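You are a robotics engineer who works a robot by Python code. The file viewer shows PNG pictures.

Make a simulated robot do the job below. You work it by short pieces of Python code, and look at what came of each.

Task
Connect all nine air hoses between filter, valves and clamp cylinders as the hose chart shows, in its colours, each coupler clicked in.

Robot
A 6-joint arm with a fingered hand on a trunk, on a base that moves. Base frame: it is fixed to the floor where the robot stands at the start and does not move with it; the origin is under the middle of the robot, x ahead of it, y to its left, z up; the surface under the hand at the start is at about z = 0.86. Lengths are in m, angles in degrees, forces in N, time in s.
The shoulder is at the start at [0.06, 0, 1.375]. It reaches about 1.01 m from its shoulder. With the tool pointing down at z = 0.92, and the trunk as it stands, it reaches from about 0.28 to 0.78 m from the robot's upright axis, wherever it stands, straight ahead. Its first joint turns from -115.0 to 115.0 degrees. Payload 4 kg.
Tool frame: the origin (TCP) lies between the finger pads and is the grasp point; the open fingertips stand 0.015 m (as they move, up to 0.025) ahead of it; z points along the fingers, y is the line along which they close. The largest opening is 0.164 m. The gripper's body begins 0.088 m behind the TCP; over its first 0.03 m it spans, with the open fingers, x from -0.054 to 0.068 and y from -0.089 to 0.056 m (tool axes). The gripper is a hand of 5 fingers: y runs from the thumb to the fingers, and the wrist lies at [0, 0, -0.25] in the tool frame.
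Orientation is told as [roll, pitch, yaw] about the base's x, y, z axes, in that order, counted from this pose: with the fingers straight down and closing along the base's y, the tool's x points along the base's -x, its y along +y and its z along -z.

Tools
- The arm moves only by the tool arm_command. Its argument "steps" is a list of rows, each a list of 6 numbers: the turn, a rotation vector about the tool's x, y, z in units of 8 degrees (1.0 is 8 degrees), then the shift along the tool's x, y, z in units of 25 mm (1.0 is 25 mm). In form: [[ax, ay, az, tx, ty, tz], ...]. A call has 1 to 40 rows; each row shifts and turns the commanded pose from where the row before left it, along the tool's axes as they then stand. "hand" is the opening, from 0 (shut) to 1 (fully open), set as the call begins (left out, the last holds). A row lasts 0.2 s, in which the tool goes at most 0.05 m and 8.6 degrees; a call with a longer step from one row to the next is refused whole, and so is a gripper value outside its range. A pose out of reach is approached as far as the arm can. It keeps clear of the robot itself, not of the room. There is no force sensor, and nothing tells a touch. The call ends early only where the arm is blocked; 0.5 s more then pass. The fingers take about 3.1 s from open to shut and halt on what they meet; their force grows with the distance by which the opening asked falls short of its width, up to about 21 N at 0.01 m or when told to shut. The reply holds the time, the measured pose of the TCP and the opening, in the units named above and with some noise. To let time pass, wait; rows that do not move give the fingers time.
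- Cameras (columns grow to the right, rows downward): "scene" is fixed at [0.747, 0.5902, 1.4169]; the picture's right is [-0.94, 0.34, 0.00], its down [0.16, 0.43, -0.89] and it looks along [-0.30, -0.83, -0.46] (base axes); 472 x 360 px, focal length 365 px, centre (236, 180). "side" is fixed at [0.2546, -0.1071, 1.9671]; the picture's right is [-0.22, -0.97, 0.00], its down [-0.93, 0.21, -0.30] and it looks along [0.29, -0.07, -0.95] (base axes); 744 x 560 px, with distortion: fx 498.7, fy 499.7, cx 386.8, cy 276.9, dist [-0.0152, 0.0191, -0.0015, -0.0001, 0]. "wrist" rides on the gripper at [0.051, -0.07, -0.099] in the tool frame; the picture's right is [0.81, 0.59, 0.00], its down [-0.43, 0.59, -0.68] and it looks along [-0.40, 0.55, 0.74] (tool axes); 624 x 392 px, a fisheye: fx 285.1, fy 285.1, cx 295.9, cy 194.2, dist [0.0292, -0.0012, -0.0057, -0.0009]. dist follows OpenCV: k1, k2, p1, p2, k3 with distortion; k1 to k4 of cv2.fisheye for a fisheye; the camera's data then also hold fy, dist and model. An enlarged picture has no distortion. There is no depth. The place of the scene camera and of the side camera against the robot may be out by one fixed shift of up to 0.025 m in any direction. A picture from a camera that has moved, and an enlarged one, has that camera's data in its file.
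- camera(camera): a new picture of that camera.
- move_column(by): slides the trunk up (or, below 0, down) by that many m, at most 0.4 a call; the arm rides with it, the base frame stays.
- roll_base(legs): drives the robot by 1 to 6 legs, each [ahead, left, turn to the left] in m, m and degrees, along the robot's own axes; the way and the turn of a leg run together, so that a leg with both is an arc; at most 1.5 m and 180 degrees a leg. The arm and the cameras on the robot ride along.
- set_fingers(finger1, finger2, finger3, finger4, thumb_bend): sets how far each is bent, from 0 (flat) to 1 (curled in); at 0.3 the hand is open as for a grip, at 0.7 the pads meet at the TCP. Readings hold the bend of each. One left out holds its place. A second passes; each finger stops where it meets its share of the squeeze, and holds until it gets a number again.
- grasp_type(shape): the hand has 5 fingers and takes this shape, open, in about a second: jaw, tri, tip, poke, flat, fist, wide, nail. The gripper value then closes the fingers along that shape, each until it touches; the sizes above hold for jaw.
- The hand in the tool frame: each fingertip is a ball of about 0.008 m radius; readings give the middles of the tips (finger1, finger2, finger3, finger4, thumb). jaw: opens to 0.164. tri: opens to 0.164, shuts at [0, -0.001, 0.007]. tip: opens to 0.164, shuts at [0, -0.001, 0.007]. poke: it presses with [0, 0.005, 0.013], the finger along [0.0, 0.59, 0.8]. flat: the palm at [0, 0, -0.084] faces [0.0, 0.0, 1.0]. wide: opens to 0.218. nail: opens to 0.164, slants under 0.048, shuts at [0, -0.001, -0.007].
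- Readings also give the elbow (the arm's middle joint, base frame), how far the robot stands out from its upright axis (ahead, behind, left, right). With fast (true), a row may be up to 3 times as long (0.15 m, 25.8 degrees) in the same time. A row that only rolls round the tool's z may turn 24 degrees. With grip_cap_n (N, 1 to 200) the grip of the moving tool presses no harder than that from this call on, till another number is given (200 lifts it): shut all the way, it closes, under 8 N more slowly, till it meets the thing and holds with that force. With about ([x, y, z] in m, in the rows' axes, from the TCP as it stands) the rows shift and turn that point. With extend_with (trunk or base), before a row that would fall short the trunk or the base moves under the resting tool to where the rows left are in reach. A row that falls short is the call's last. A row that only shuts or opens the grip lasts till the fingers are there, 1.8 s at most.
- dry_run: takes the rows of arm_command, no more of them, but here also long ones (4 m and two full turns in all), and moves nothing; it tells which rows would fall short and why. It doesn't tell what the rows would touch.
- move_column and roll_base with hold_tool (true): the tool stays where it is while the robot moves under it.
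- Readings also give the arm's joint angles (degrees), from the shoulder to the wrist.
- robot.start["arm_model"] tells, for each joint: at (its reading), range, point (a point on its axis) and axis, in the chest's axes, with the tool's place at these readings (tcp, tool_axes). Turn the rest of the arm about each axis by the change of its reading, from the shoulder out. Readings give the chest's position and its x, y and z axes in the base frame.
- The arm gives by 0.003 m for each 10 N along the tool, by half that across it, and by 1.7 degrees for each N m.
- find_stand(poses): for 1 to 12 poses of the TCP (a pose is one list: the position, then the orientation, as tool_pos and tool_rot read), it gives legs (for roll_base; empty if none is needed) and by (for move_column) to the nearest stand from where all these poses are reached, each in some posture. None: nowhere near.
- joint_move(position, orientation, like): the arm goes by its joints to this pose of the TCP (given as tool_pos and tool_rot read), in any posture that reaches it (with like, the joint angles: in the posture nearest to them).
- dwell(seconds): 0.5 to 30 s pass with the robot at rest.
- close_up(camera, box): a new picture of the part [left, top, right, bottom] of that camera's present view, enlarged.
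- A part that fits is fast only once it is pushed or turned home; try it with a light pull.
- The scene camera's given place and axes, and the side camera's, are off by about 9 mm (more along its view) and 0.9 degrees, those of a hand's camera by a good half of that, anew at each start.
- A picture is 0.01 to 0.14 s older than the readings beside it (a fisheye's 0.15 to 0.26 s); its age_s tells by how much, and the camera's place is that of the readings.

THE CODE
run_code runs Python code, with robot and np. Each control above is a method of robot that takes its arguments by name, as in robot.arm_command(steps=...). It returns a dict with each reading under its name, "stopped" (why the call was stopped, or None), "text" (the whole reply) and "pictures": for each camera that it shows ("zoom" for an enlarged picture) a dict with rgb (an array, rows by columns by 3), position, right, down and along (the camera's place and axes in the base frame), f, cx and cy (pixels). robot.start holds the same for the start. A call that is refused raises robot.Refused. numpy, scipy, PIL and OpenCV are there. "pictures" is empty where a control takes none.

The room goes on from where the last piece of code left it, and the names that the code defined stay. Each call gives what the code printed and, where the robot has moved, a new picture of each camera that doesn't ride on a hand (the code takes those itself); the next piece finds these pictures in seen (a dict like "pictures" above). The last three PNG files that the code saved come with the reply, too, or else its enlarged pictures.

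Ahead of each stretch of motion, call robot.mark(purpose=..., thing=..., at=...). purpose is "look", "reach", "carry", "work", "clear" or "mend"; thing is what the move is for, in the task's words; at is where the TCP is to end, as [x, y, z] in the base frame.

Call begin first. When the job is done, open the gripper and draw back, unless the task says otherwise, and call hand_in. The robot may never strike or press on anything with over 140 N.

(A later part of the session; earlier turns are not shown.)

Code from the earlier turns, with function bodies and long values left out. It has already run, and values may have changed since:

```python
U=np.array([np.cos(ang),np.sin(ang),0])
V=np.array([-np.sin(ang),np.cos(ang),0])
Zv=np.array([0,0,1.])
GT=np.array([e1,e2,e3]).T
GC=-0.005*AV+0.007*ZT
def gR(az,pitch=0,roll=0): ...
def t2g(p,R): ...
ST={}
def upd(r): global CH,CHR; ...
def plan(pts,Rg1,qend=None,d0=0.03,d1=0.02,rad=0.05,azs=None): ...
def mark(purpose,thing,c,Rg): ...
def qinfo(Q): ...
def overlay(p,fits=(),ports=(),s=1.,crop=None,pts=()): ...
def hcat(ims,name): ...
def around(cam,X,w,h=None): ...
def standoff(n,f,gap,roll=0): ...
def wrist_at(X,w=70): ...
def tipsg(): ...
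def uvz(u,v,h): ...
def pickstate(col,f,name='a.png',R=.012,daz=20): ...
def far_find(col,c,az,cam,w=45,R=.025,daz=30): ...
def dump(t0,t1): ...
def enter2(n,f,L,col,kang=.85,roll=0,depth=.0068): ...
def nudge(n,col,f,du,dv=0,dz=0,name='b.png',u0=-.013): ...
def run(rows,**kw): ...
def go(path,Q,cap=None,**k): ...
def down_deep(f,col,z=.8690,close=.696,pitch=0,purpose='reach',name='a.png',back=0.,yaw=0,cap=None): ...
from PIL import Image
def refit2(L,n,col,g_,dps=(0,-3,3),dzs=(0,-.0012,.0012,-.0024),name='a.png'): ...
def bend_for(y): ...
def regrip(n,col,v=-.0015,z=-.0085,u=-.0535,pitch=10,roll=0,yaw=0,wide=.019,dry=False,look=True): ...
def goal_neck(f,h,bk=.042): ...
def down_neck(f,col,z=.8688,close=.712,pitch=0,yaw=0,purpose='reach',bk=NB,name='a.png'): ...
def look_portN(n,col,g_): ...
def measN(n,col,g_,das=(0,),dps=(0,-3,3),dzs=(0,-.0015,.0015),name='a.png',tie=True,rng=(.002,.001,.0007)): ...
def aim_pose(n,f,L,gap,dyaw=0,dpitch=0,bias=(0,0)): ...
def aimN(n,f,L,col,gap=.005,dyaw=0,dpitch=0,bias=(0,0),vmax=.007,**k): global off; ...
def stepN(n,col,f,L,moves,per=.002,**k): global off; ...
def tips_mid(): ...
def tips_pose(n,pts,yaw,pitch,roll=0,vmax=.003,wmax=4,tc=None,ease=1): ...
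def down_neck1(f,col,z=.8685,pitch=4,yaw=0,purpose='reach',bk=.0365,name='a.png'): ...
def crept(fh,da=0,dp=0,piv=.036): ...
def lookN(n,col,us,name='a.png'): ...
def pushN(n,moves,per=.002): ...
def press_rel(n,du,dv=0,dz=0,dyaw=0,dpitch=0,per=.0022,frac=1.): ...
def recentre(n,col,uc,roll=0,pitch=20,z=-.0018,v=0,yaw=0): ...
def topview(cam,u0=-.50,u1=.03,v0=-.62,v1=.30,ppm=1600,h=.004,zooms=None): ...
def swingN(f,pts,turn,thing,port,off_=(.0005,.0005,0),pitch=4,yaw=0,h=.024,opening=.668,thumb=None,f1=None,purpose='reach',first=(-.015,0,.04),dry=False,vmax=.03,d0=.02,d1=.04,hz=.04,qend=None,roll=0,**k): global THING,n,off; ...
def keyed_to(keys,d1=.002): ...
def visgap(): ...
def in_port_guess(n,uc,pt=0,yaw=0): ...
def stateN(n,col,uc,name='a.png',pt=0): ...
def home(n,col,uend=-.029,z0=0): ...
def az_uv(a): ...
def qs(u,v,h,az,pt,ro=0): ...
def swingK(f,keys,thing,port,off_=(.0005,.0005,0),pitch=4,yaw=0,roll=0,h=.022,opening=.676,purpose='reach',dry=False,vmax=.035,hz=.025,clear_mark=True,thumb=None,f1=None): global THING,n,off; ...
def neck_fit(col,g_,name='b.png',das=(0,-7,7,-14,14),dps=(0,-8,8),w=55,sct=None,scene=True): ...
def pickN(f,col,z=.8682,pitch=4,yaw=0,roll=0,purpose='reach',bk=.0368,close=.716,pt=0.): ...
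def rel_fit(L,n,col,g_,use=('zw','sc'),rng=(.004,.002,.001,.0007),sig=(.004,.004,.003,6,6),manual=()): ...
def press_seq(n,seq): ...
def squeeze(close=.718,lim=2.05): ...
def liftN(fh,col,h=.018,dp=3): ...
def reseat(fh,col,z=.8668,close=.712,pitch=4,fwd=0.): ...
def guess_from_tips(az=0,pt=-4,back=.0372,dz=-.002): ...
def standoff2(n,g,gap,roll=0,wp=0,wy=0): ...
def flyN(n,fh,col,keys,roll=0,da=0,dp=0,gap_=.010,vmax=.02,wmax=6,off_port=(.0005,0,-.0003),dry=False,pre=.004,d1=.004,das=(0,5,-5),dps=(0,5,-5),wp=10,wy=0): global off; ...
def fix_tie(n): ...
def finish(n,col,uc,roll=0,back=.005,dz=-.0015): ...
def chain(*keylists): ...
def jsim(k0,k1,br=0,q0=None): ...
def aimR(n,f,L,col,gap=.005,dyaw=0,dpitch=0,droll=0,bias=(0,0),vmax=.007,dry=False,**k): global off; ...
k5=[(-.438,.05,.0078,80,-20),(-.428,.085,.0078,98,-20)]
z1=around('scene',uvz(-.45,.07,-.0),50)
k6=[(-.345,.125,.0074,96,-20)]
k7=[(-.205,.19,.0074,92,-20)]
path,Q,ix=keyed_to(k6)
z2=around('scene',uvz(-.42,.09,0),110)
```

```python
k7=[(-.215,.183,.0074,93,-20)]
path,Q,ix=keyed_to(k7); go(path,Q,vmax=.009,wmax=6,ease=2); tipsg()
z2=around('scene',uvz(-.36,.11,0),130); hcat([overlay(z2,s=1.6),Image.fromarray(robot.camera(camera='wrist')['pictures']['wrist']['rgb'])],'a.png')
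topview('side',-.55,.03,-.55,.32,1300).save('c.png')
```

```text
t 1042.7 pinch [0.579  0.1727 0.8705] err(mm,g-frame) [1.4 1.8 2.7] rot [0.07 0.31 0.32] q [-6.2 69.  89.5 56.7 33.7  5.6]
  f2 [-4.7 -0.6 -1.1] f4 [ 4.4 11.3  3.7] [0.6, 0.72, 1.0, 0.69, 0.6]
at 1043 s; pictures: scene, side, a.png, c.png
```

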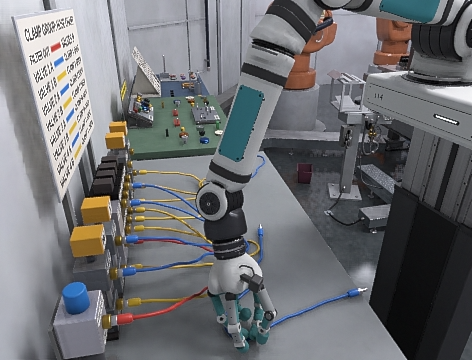

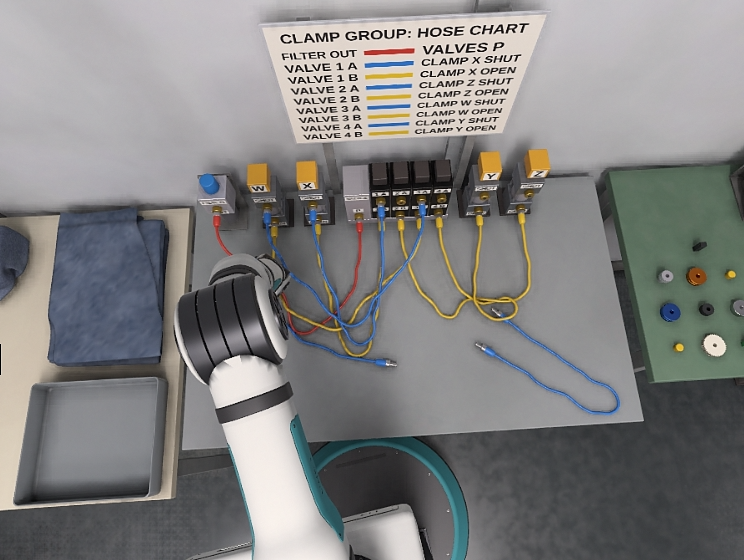

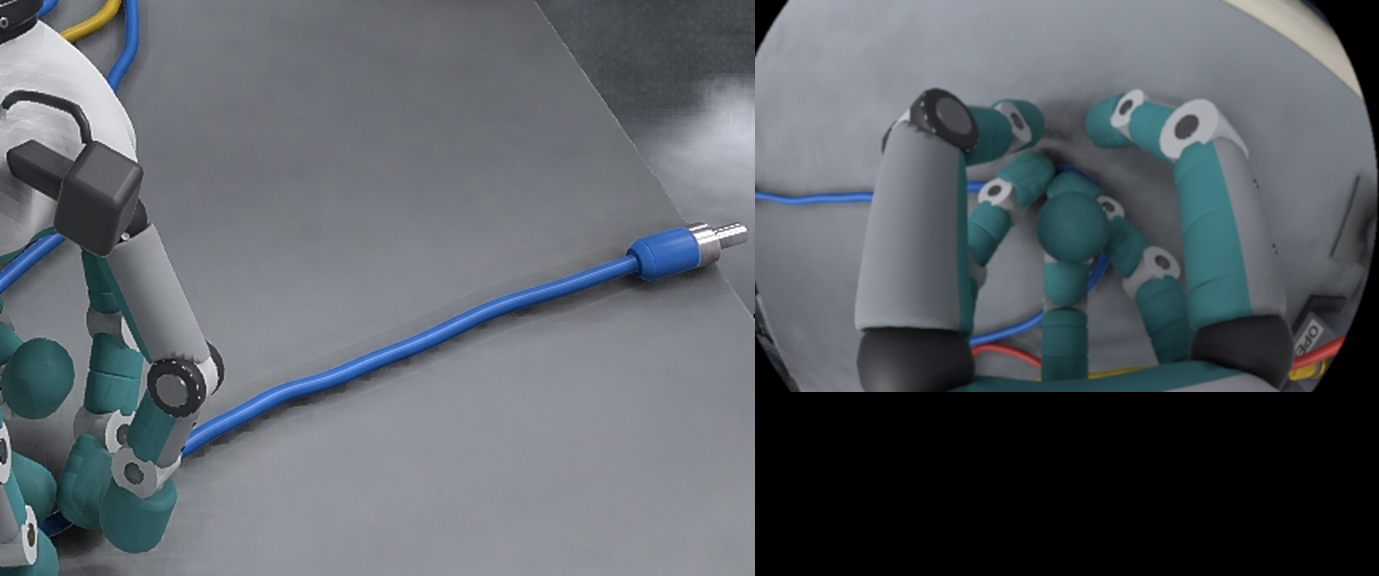

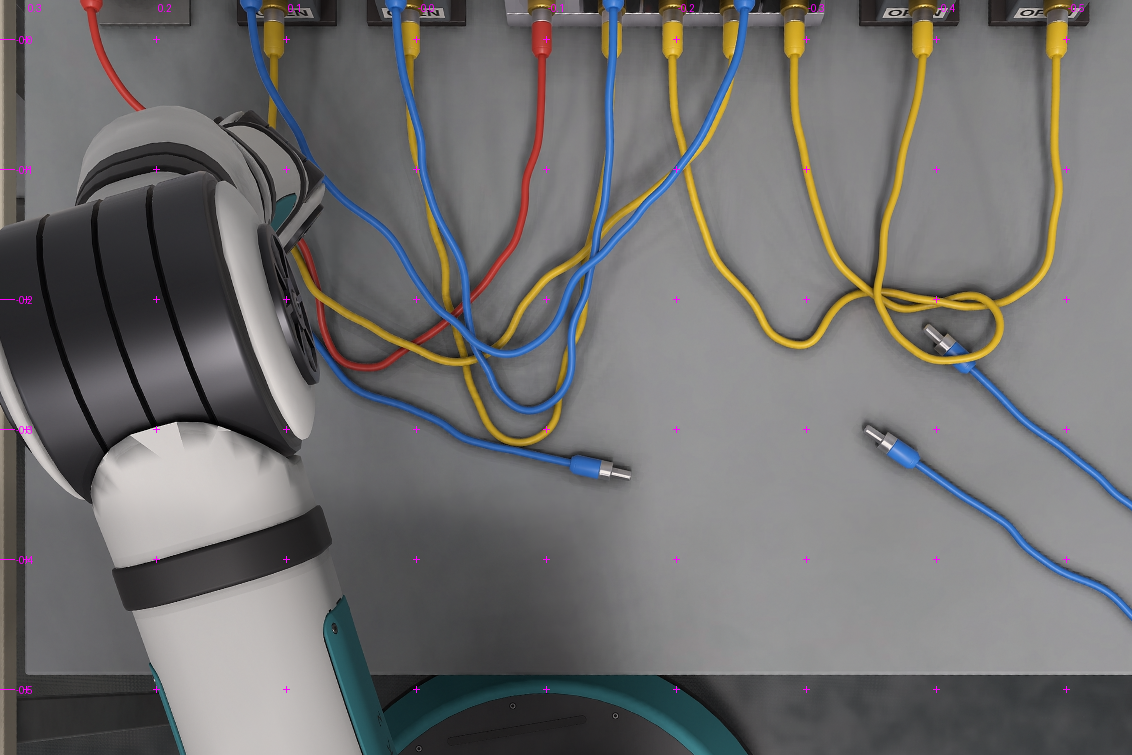

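```python
k8=[(-.183,.170,.0076,93,-20)]
path,Q,ix=keyed_to(k8); go(path,Q,vmax=.008,wmax=6,ease=1)
mark('clear','blue hose for VALVE 4 A',uvz(-.19,.16,.07),gR(90,-18))
path,Q,ix=keyed_to([(-.184,.167,.025,93,-20),(-.20,.15,.08,88,-18)]); go(path,Q,vmax=.012,wmax=6,ease=2); tipsg()
topview('side',-.55,.03,-.72,.32,1100).save('c.png')
topview('scene',-.55,.03,-.72,.25,1100).save('b.png')
hcat([overlay(around('side',uvz(-.22,-.41,.01),40),s=1),overlay(around('scene',uvz(-.23,-.41,.01),32),s=1.5)],'a.png')
```

```text
t 1044.2 pinch [0.6084 0.1555 0.8702] err(mm,g-frame) [2.4 1.8 2.5] rot [-0.01  0.26  0.29] q [-4.1 71.2 83.3 51.2 36.7 10. ]
t 1047.0 pinch [0.5893 0.1359 0.9405] err(mm,g-frame) [ 0.5  1.  -0.4] rot [-0.06  0.24  0.04] q [-1.3 59.  96.8 56.5 36.5  7.2]
  f2 [-5.4 -3.1 -3.3] f4 [ 0.6 10.   2.5] [0.6, 0.71, 1.0, 0.69, 0.6]
at 1047 s; pictures: scene, side, c.png, b.png, a.png
```

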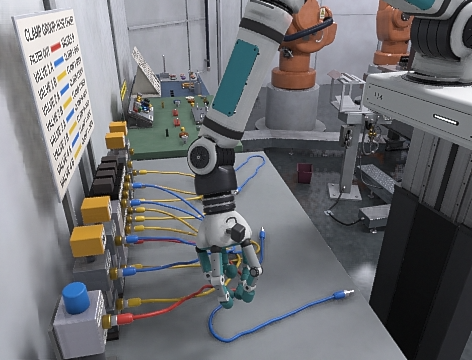

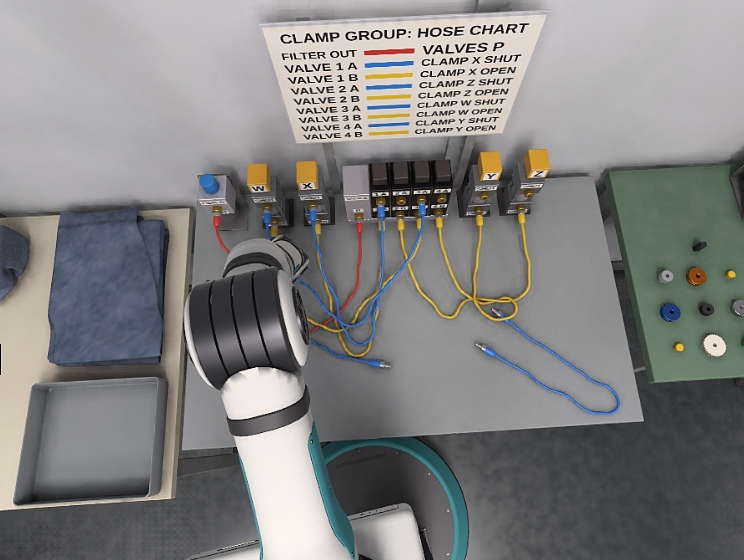

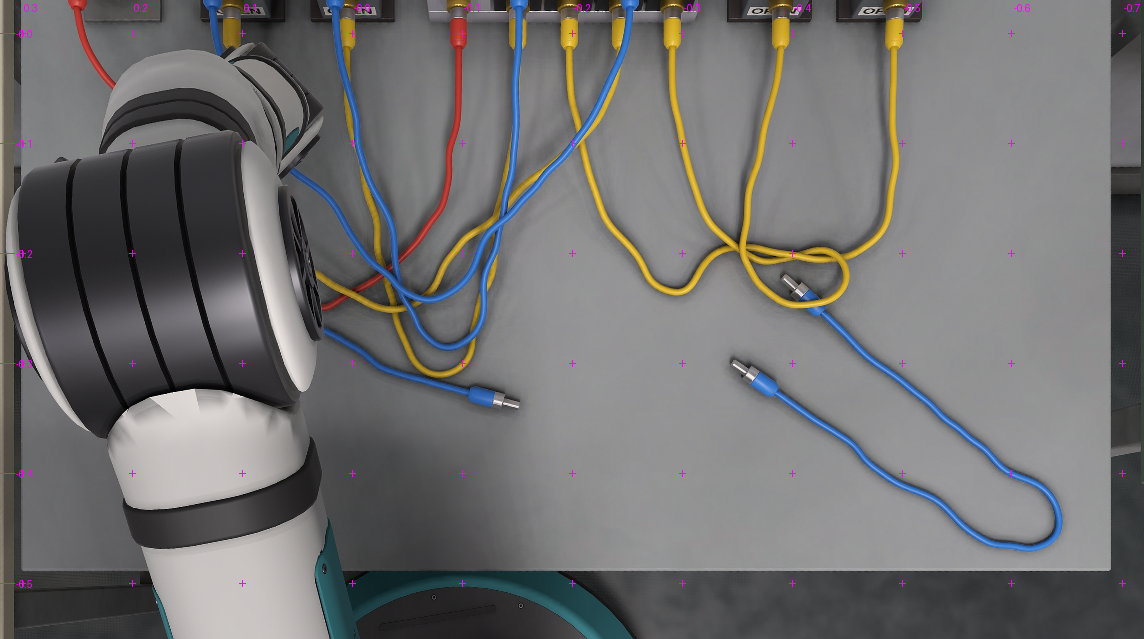

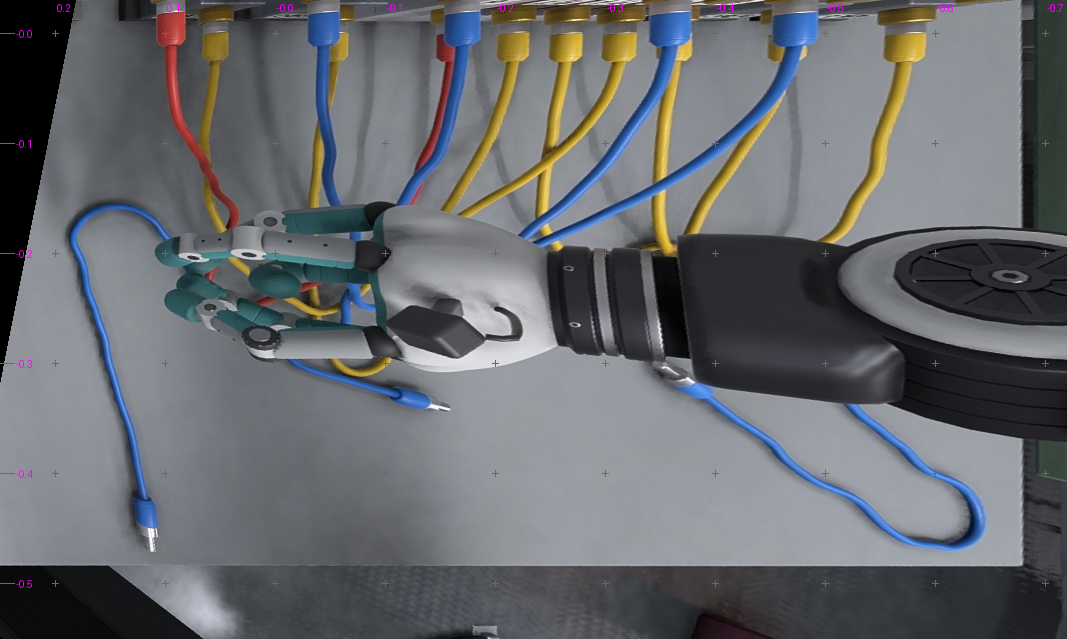

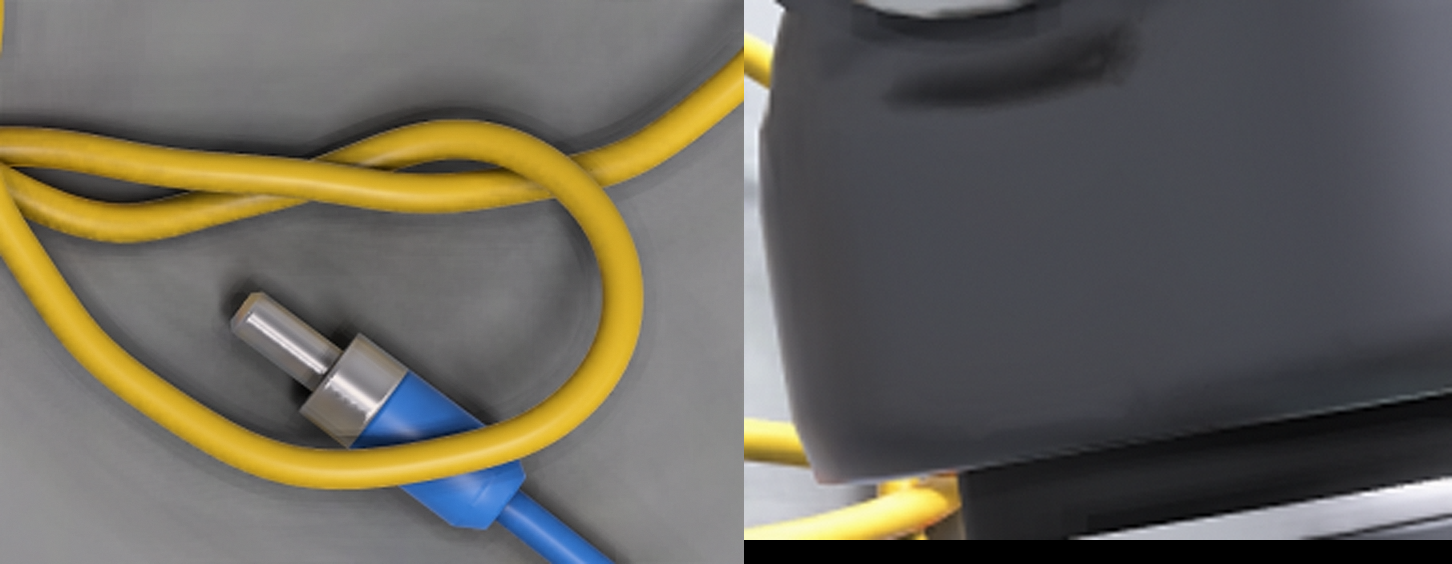

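```python
THING='blue hose coupler for CLAMP Z SHUT'; n='ZS'
k1=[(-.27,-.05,.135,66,-8),(-.29,-.34,.11,43,0),(-.283,-.456,.055,36,1),(-.283,-.456,.026,35,1)]
mark('reach',THING,uvz(-.283,-.456,.0085),gR(35,1))
upd(robot.set_fingers(finger2=.668,finger4=.668)); tipsg()
path,Q,ix=keyed_to(k1); qinfo(Q); go(path,Q,vmax=.035,wmax=8); tipsg()
hcat([Image.fromarray(robot.camera(camera='wrist')['pictures']['wrist']['rgb'][20:330,130:490]).resize((720,620),Image.BICUBIC),overlay(around('scene',uvz(-.26,-.43,.01),32),s=1.5)],'a.png')
```

```text
f2 [ -1.4 -15.1  -0.1] f4 [-0.2 15.3  0.8] [0.6, 0.66, 1.0, 0.66, 0.6]
q min [ -1.  48.  69.  54.  37. -18.] max [ 71.  81. 119.  71.  63.   7.] end [71. 81. 69. 55. 63. -3.] ok True
t 1053.3 pinch [ 0.4083 -0.4486  0.8883] err(mm,g-frame) [ 0.1 -0.3  1.3] rot [-0.02  0.13  0.15] q [70.9 80.1 70.3 55.3 61.9 -3.7]
  f2 [ -1.4 -15.1  -0.1] f4 [-0.2 15.3  0.8] [0.6, 0.66, 1.0, 0.66, 0.6]
at 1053 s; pictures: scene, side, a.png
```

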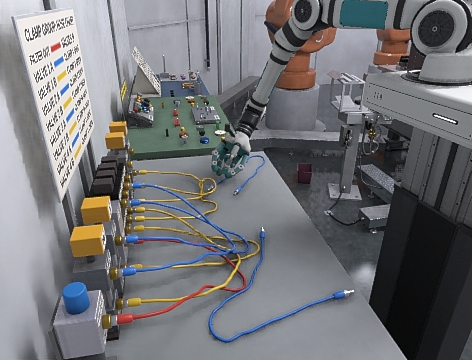

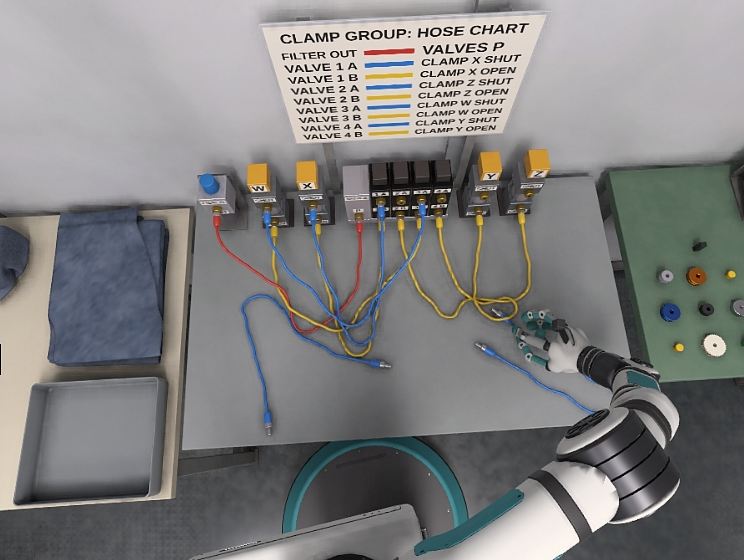

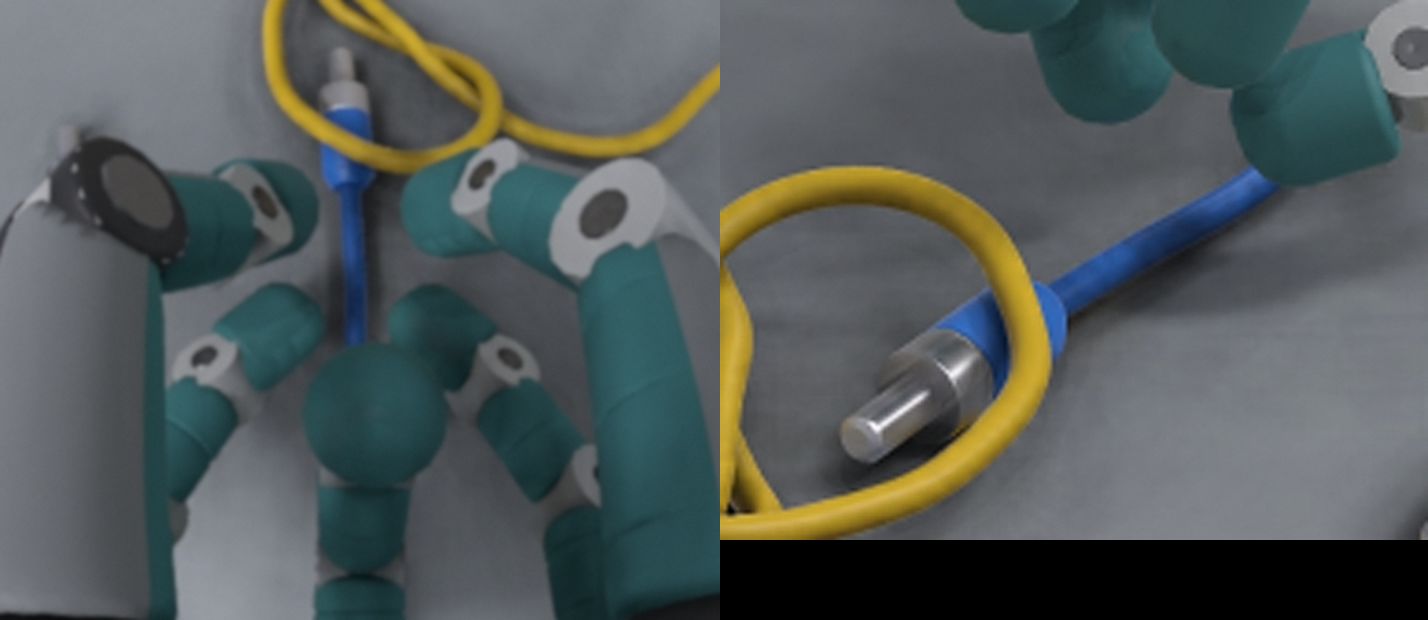

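```python
path,Q,ix=keyed_to([(-.283,-.456,.0088,35,1)]); go(path,Q,vmax=.009,wmax=6,ease=1)
mark('work',THING+', slid out from under the yellow loop',uvz(-.312,-.430,.0085),gR(42,1))
path,Q,ix=keyed_to([(-.312,-.430,.0085,42,1)]); go(path,Q,vmax=.007,wmax=6,ease=2); tipsg()
hcat([Image.fromarray(robot.camera(camera='wrist')['pictures']['wrist']['rgb'][20:330,130:490]).resize((720,620),Image.BICUBIC),overlay(around('side',uvz(-.27,-.39,.01),50),s=1)],'a.png')
```

```text
t 1054.1 pinch [ 0.4086 -0.447   0.8704] err(mm,g-frame) [1.1 0.8 0.6] rot [-0.16 -0.04  0.1 ] q [70.9 82.9 67.7 55.3 61.9 -3.8]
t 1055.8 pinch [ 0.3848 -0.4163  0.8697] err(mm,g-frame) [1.8 0.5 0.2] rot [ 0.01  0.05 -0.1 ] q [71.5 81.3 71.8 50.9 63.2 -8.4]
  f2 [ -0.3 -15.8   1. ] f4 [-0.2 15.3  0.8] [0.6, 0.66, 1.0, 0.66, 0.6]
at 1056 s; pictures: scene, side, a.png
```

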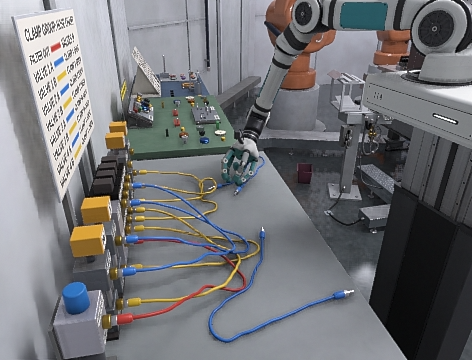

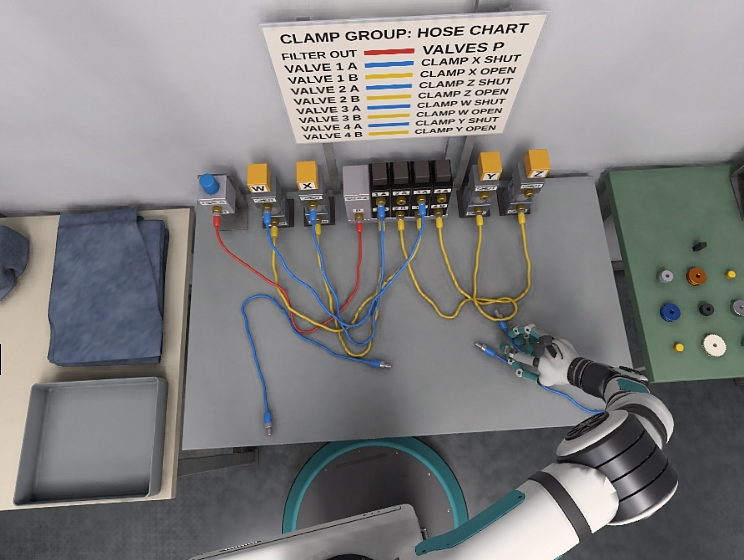

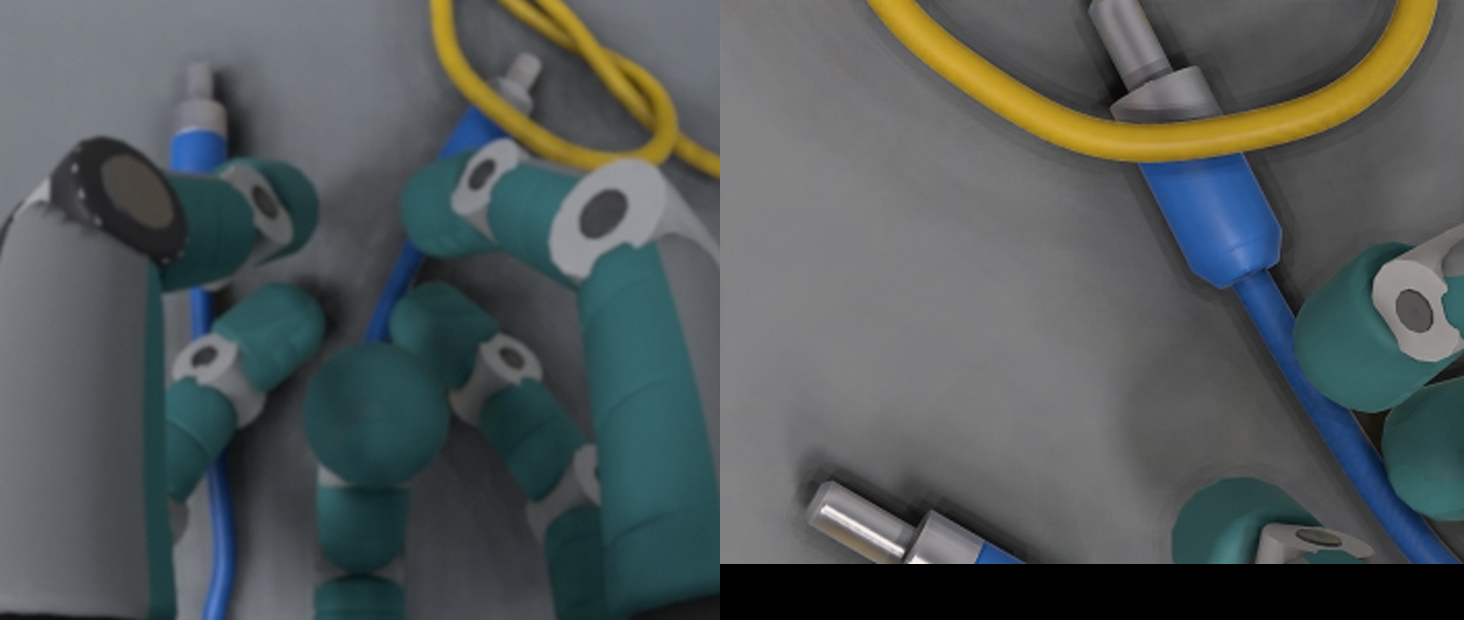

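```python
f,im=far_find('b',uvz(-.240,-.404,.0073),20,'side'); im.save('c.png'); print(f['c'],f['az'])
keys=[(-.306,-.433,.02,38,2)]
swingK(f,keys,THING,'ZS',opening=None,dry=True,hz=.004)
```

```text
b collar uv [-0.24   -0.4023] az 12.2 [38] 1.0
[ 0.4594 -0.4024  0.8683] 12.159006189821149
q min [ 70.  74.  71.  51.  51. -19.] max [72. 82. 93. 88. 64. -8.] end [ 70.  74.  92.  88.  51. -19.] ok True
max u (mm) [-270. -268. -265. -262. -259. -257. -255. -250. -246. -242. -239.] worst -239
min h (mm) [-1.  3.  6.  9. 11. 12. 13. 14. 14. 15. 12.] worst -1
nose pitch [1, 1, 2, 2, 3, 3, 4, 4, 4, 4, 4]
rows 7
at 1056 s; pictures: c.png
```

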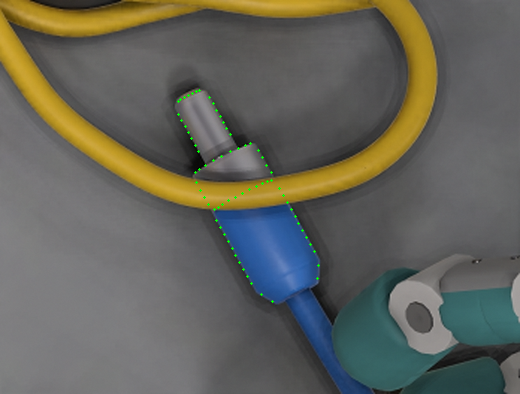

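```python
keys=[(-.308,-.433,.021,38,2)]
swingK(f,keys,THING,'ZS',opening=None,hz=.004)
f=pickstate('b',f)
```

```text
q min [ 70.  74.  71.  51.  51. -19.] max [72. 82. 93. 88. 64. -8.] end [ 70.  74.  92.  88.  51. -19.] ok True
t 1058.1 pinch [ 0.4231 -0.41    0.8845] err(mm,g-frame) [0.4 0.7 1.4] rot [-0.08 -0.04  0.25] q [ 69.5  74.   92.7  87.6  51.3 -19.2]
  f2 [ -1.  -16.5  -0.2] f4 [-0.2 15.3  0.8] [0.6, 0.66, 1.0, 0.66, 0.6]
b collar uv [-0.2399 -0.4007] az 29.1 [55] 0.98
pinch goal in hand frame [ 16.3  -4.7 -15.2] daz 17.0 | hand higher than thought: camera -0.4 reading 1.4
at 1058 s; pictures: scene, side, a.png
```

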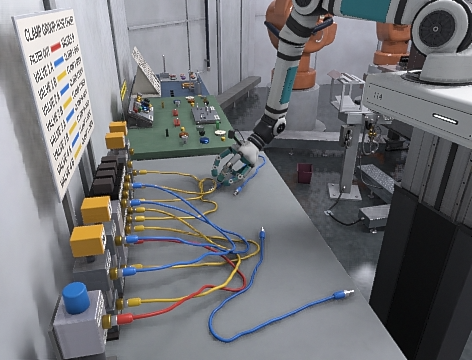

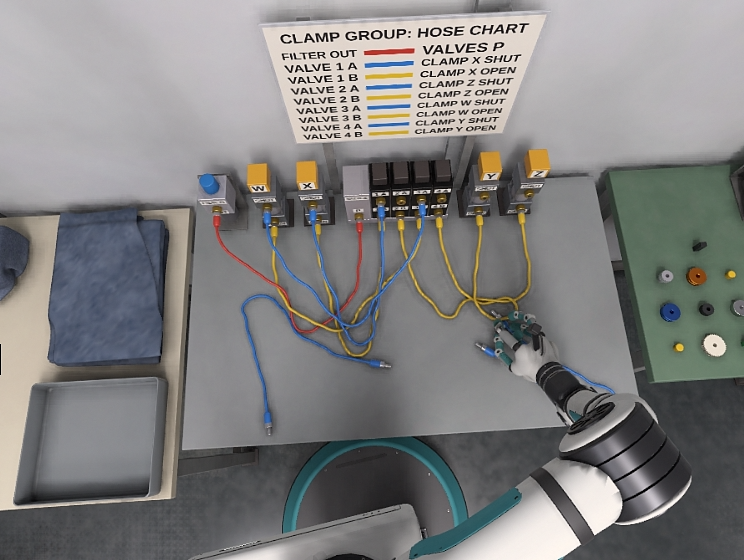

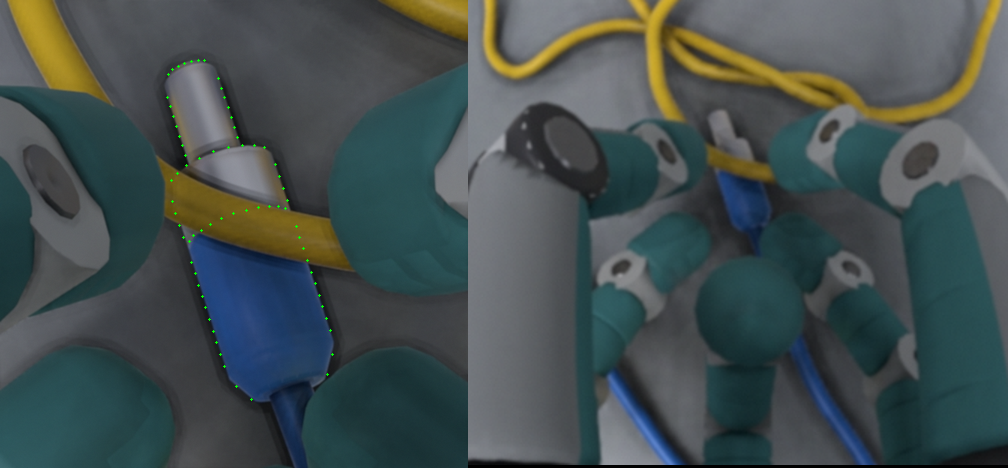

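```python
upd(robot.set_fingers(finger1=.54,thumb_bend=.56,finger2=.676,finger4=.676)); print(np.round((ST['tips']-GC)@GT*1000,1))
fh,ok=pickN(f,'b',bk=.0362,z=.8670,close=.714); print(ok)
```

```text
[[ 24.3 -24.2  27.7]
 [  0.  -13.9   0.9]
 [-22.2  -0.5  56. ]
 [ -0.8  13.2   0.9]
 [ 22.7  21.   26. ]]
t 1061.0 pinch [ 0.4289 -0.4192  0.8674] err(mm,g-frame) [ 1.1 -0.8  0.9] rot [ 0.04  0.12 -0.16] q [69.4 81.2 75.6 65.8 58.6 -8.8]
  f2 [  0.1 -13.1   0.8] f4 [ 0.3 13.5  1.9] [0.54, 0.67, 1.0, 0.67, 0.56]
in hand: collar [35.8 -0.9 -1.7] yaw 0.0 pitch -4.3 | world pitch -0.3 | rear from tips [ 3.3 -1.1 -0.6] [54] 0.98 gap 26.6 vis 7.5
  f2 [  1.7 -10.7   1.6] f4 [2.  7.6 1.8] [0.54, 0.68, 1.0, 0.69, 0.56]
  vis 1.96
in hand: collar [38.2  1.1 -0.9] yaw 3.2 pitch -4.5 | world pitch -0.5 | rear from tips [ 4.1  0.9 -0. ] [51] 0.98 gap 18.3 vis 2.2
True
at 1062 s; pictures: scene, side, a.png, b.png
```

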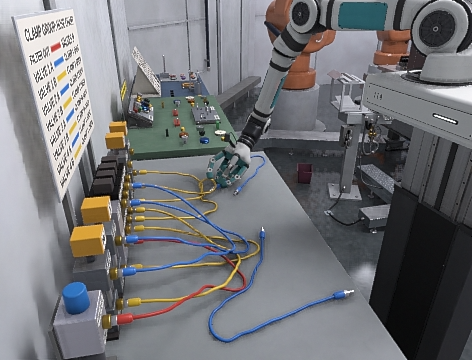

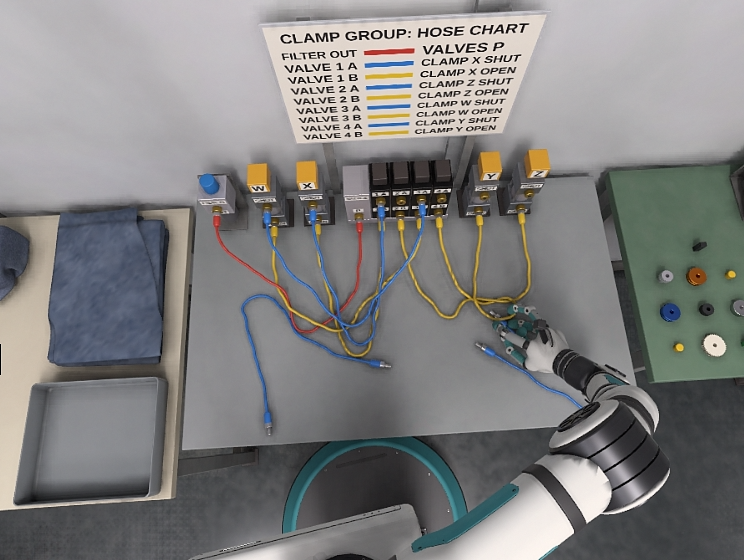

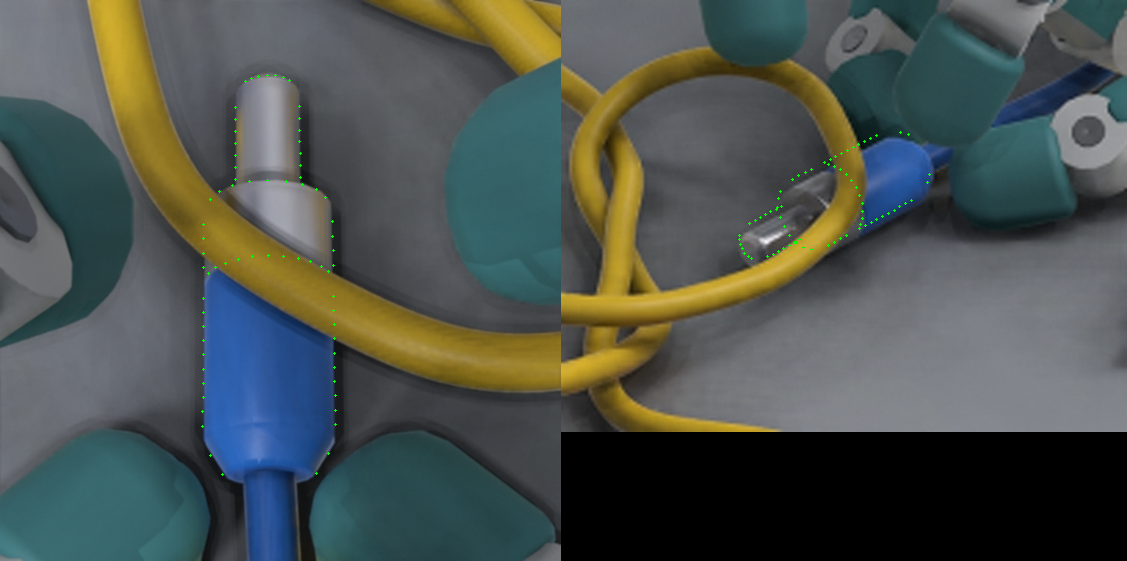

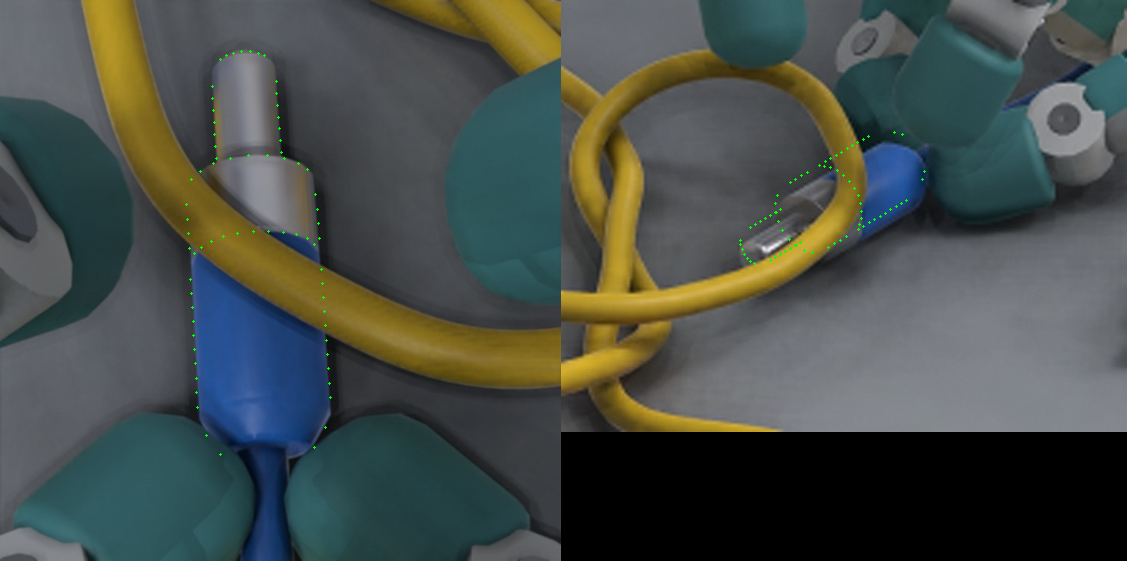

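```python
cc,Rg=t2g(ST['cp'],ST['cR']); mark('carry',THING,*standoff(n,fh,.012))
g1=cc-U*.045-V*.018+Zv*.004
path,Q=plan([cc+(g1-cc)*.3+Zv*.001,g1],Rg,d0=0,d1=.001); go(path,Q,vmax=.008,wmax=4,ease=2); tipsg()
g=neck_fit('b',fh,'c.png',das=(0,5,-5,-10),dps=(0,),scene=False)
overlay(around('scene',uvz(-.27,-.41,.01),40),s=1.6).save('b.png')
```

```text
t 1064.3 pinch [ 0.3807 -0.4285  0.871 ] err(mm,g-frame) [0.9 0.5 0.5] rot [ 0.04  0.12 -0.16] q [ 74.4  80.2  77.4  62.1  60.  -10.6]
  f2 [  1.7 -10.7   1.6] f4 [1.7 9.4 2.5] [0.54, 0.69, 1.0, 0.69, 0.56]
in hand: collar [37.6  3.6 -4.2] yaw 6.1 pitch -8.7 | world pitch -4.7 | rear from tips [ 4.1  0.9 -1.4] [64] 0.99 gap 20.2 vis 2.6
at 1064 s; pictures: scene, side, c.png, b.png
```

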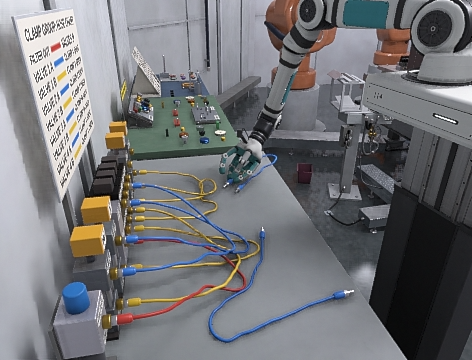

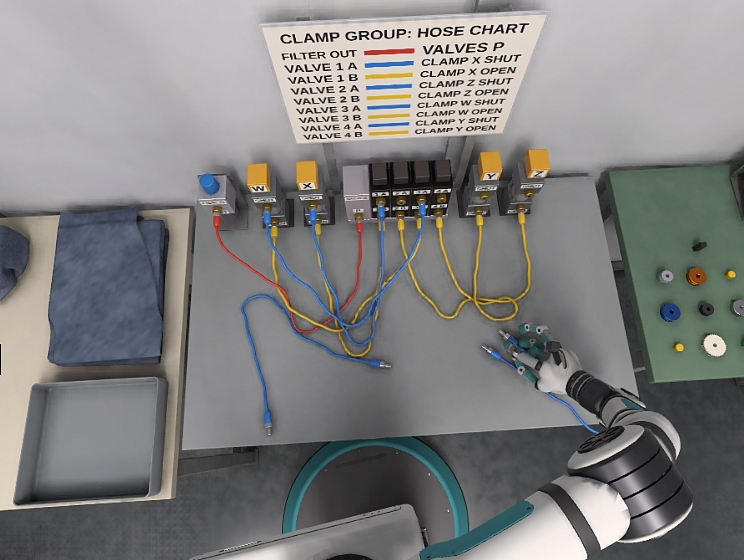

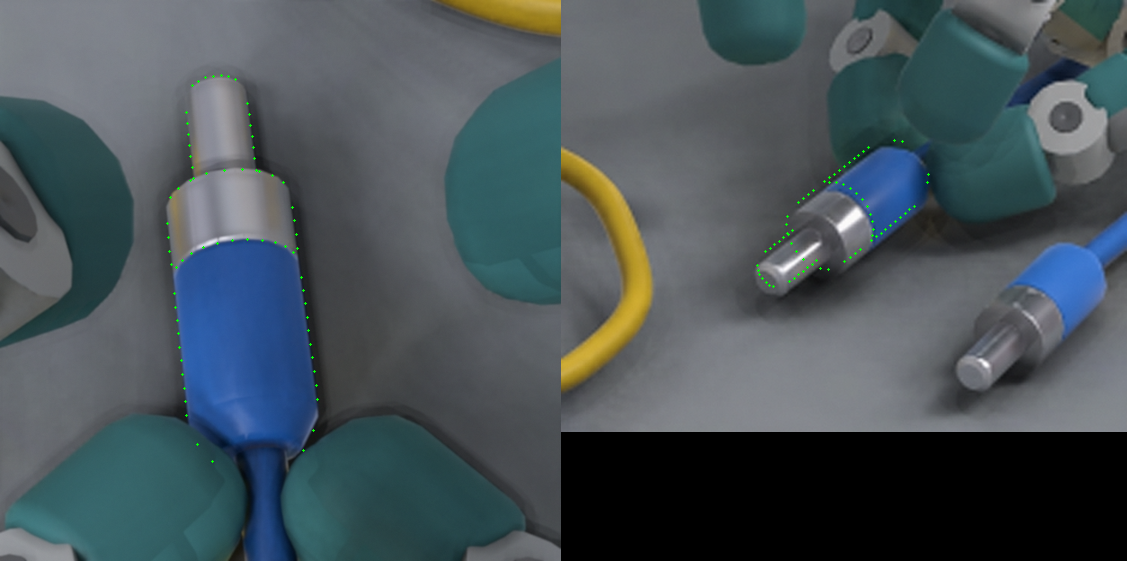

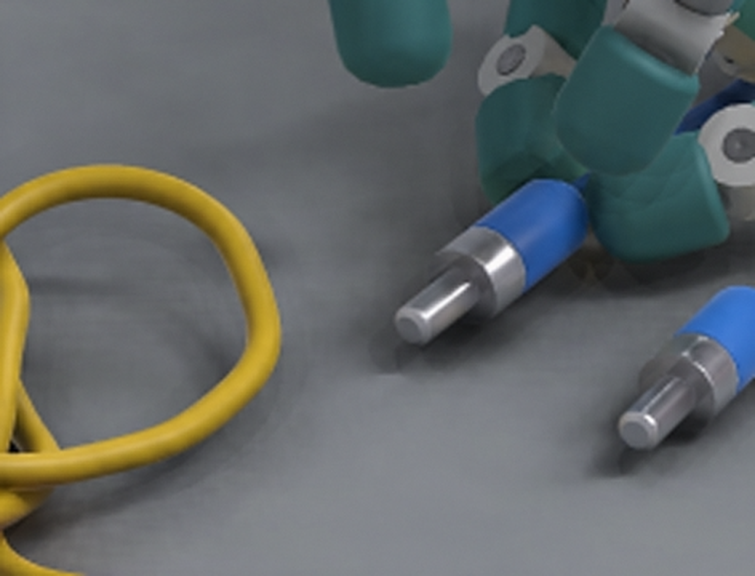

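```python
fh,ok=liftN(g,'b',h=.016)
keys=[(-.285,-.437,.072,30,15),(-.20,-.435,.128,24,24),(-.108,-.45,.165,11,27),(-.08,-.472,.146,-2,18)]
if ok: flyN(n,fh,'b',keys,da=6-fh['az'],dp=-3-fh['pt'],wp=9,wy=4,dry=True,off_port=(.0005,0,.0005))
```

```text
t 1065.5 pinch [ 0.3803 -0.4288  0.8865] err(mm,g-frame) [ 0.3  0.4 -0.1] rot [0.31 0.05 0.16] q [ 75.2  79.4  77.8  62.6  63.  -11. ]
  f2 [  1.7 -10.7   1.6] f4 [1.7 9.4 2.5] [0.54, 0.69, 1.0, 0.69, 0.56]
in hand: collar [38.7  3.4 -5.3] yaw 5.7 pitch -6.3 | world pitch 0.7 | rear from tips [ 5.   0.9 -3.8] [56] 1.0 gap 20.2 vis 2.7
held True
q min [ 54.  71.  73.  63.  42. -11.] max [ 75.  80.  79. 117.  76.  -3.] end [ 54.  72.  78. 117.  42.  -4.] ok True
max u (mm) [-277. -262. -241. -217. -190. -161. -131.  -99.  -67.  -41.  -25.] worst -25
min h (mm) [ 16.  41.  65.  82.  95. 107. 119. 128. 133. 131. 104.] worst 16
nose pitch [7, 12, 16, 20, 23, 24, 26, 27, 26, 17, 12]
rows 20
[[ 74  80  75  66  72  -9]
 [ 69  78  73  79  76  -6]
 [ 62  76  73  96  69  -3]
 [ 58  72  79 107  53  -4]]
at 1066 s; pictures: scene, side, c.png
```

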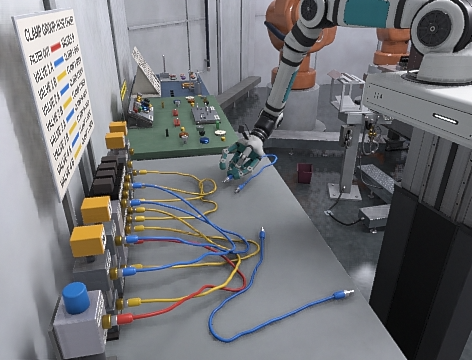

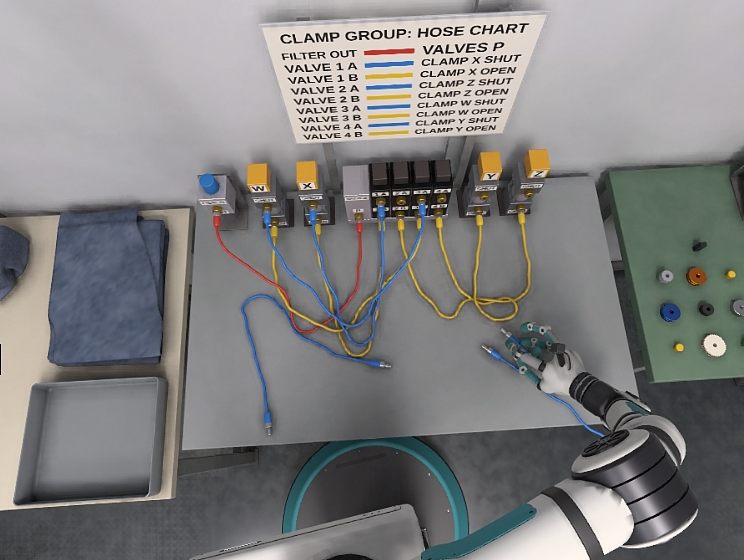

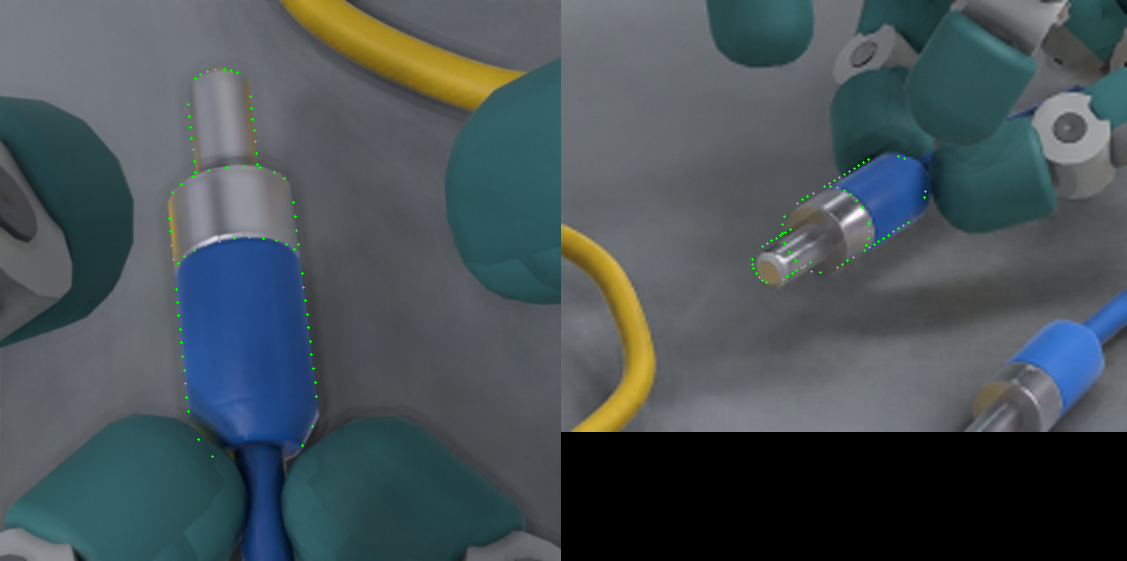

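```python
f,L=flyN(n,fh,'b',keys,da=6-fh['az'],dp=-2-fh['pt'],wp=9,wy=4,off_port=(.0005,0,.0005),dps=(0,5,-5,10))
```

```text
q min [ 54.  71.  73.  63.  41. -11.] max [ 75.  80.  79. 116.  76.  -3.] end [ 54.  72.  78. 116.  41.  -3.] ok True
t 1070.0 pinch [ 0.6212 -0.5083  0.9765] err(mm,g-frame) [1.1 2.9 0.4] rot [-0.09  0.15  0.02] q [ 53.5  71.5  78.9 116.8  40.5  -4. ]
  f2 [  1.8 -11.1   1.1] f4 [1.1 8.5 2.6] [0.54, 0.68, 1.0, 0.7, 0.56]
vis 2.22
scene tie failed (21, np.float64(0.0004065655755044171))
cam shift [-0.1  1.9 -0.1] boss (boss [-0.1  1.9 -0.1]) slide 0.2 | tip u,v,z [-14.    4.   12.4] yaw 7.5 pitch 22.9 [56, 29] 0.95 | in hand [37.8  4.9  6.8] 9.3 11.9
gap 19.6
at 1070 s; pictures: scene, side, a.png
```

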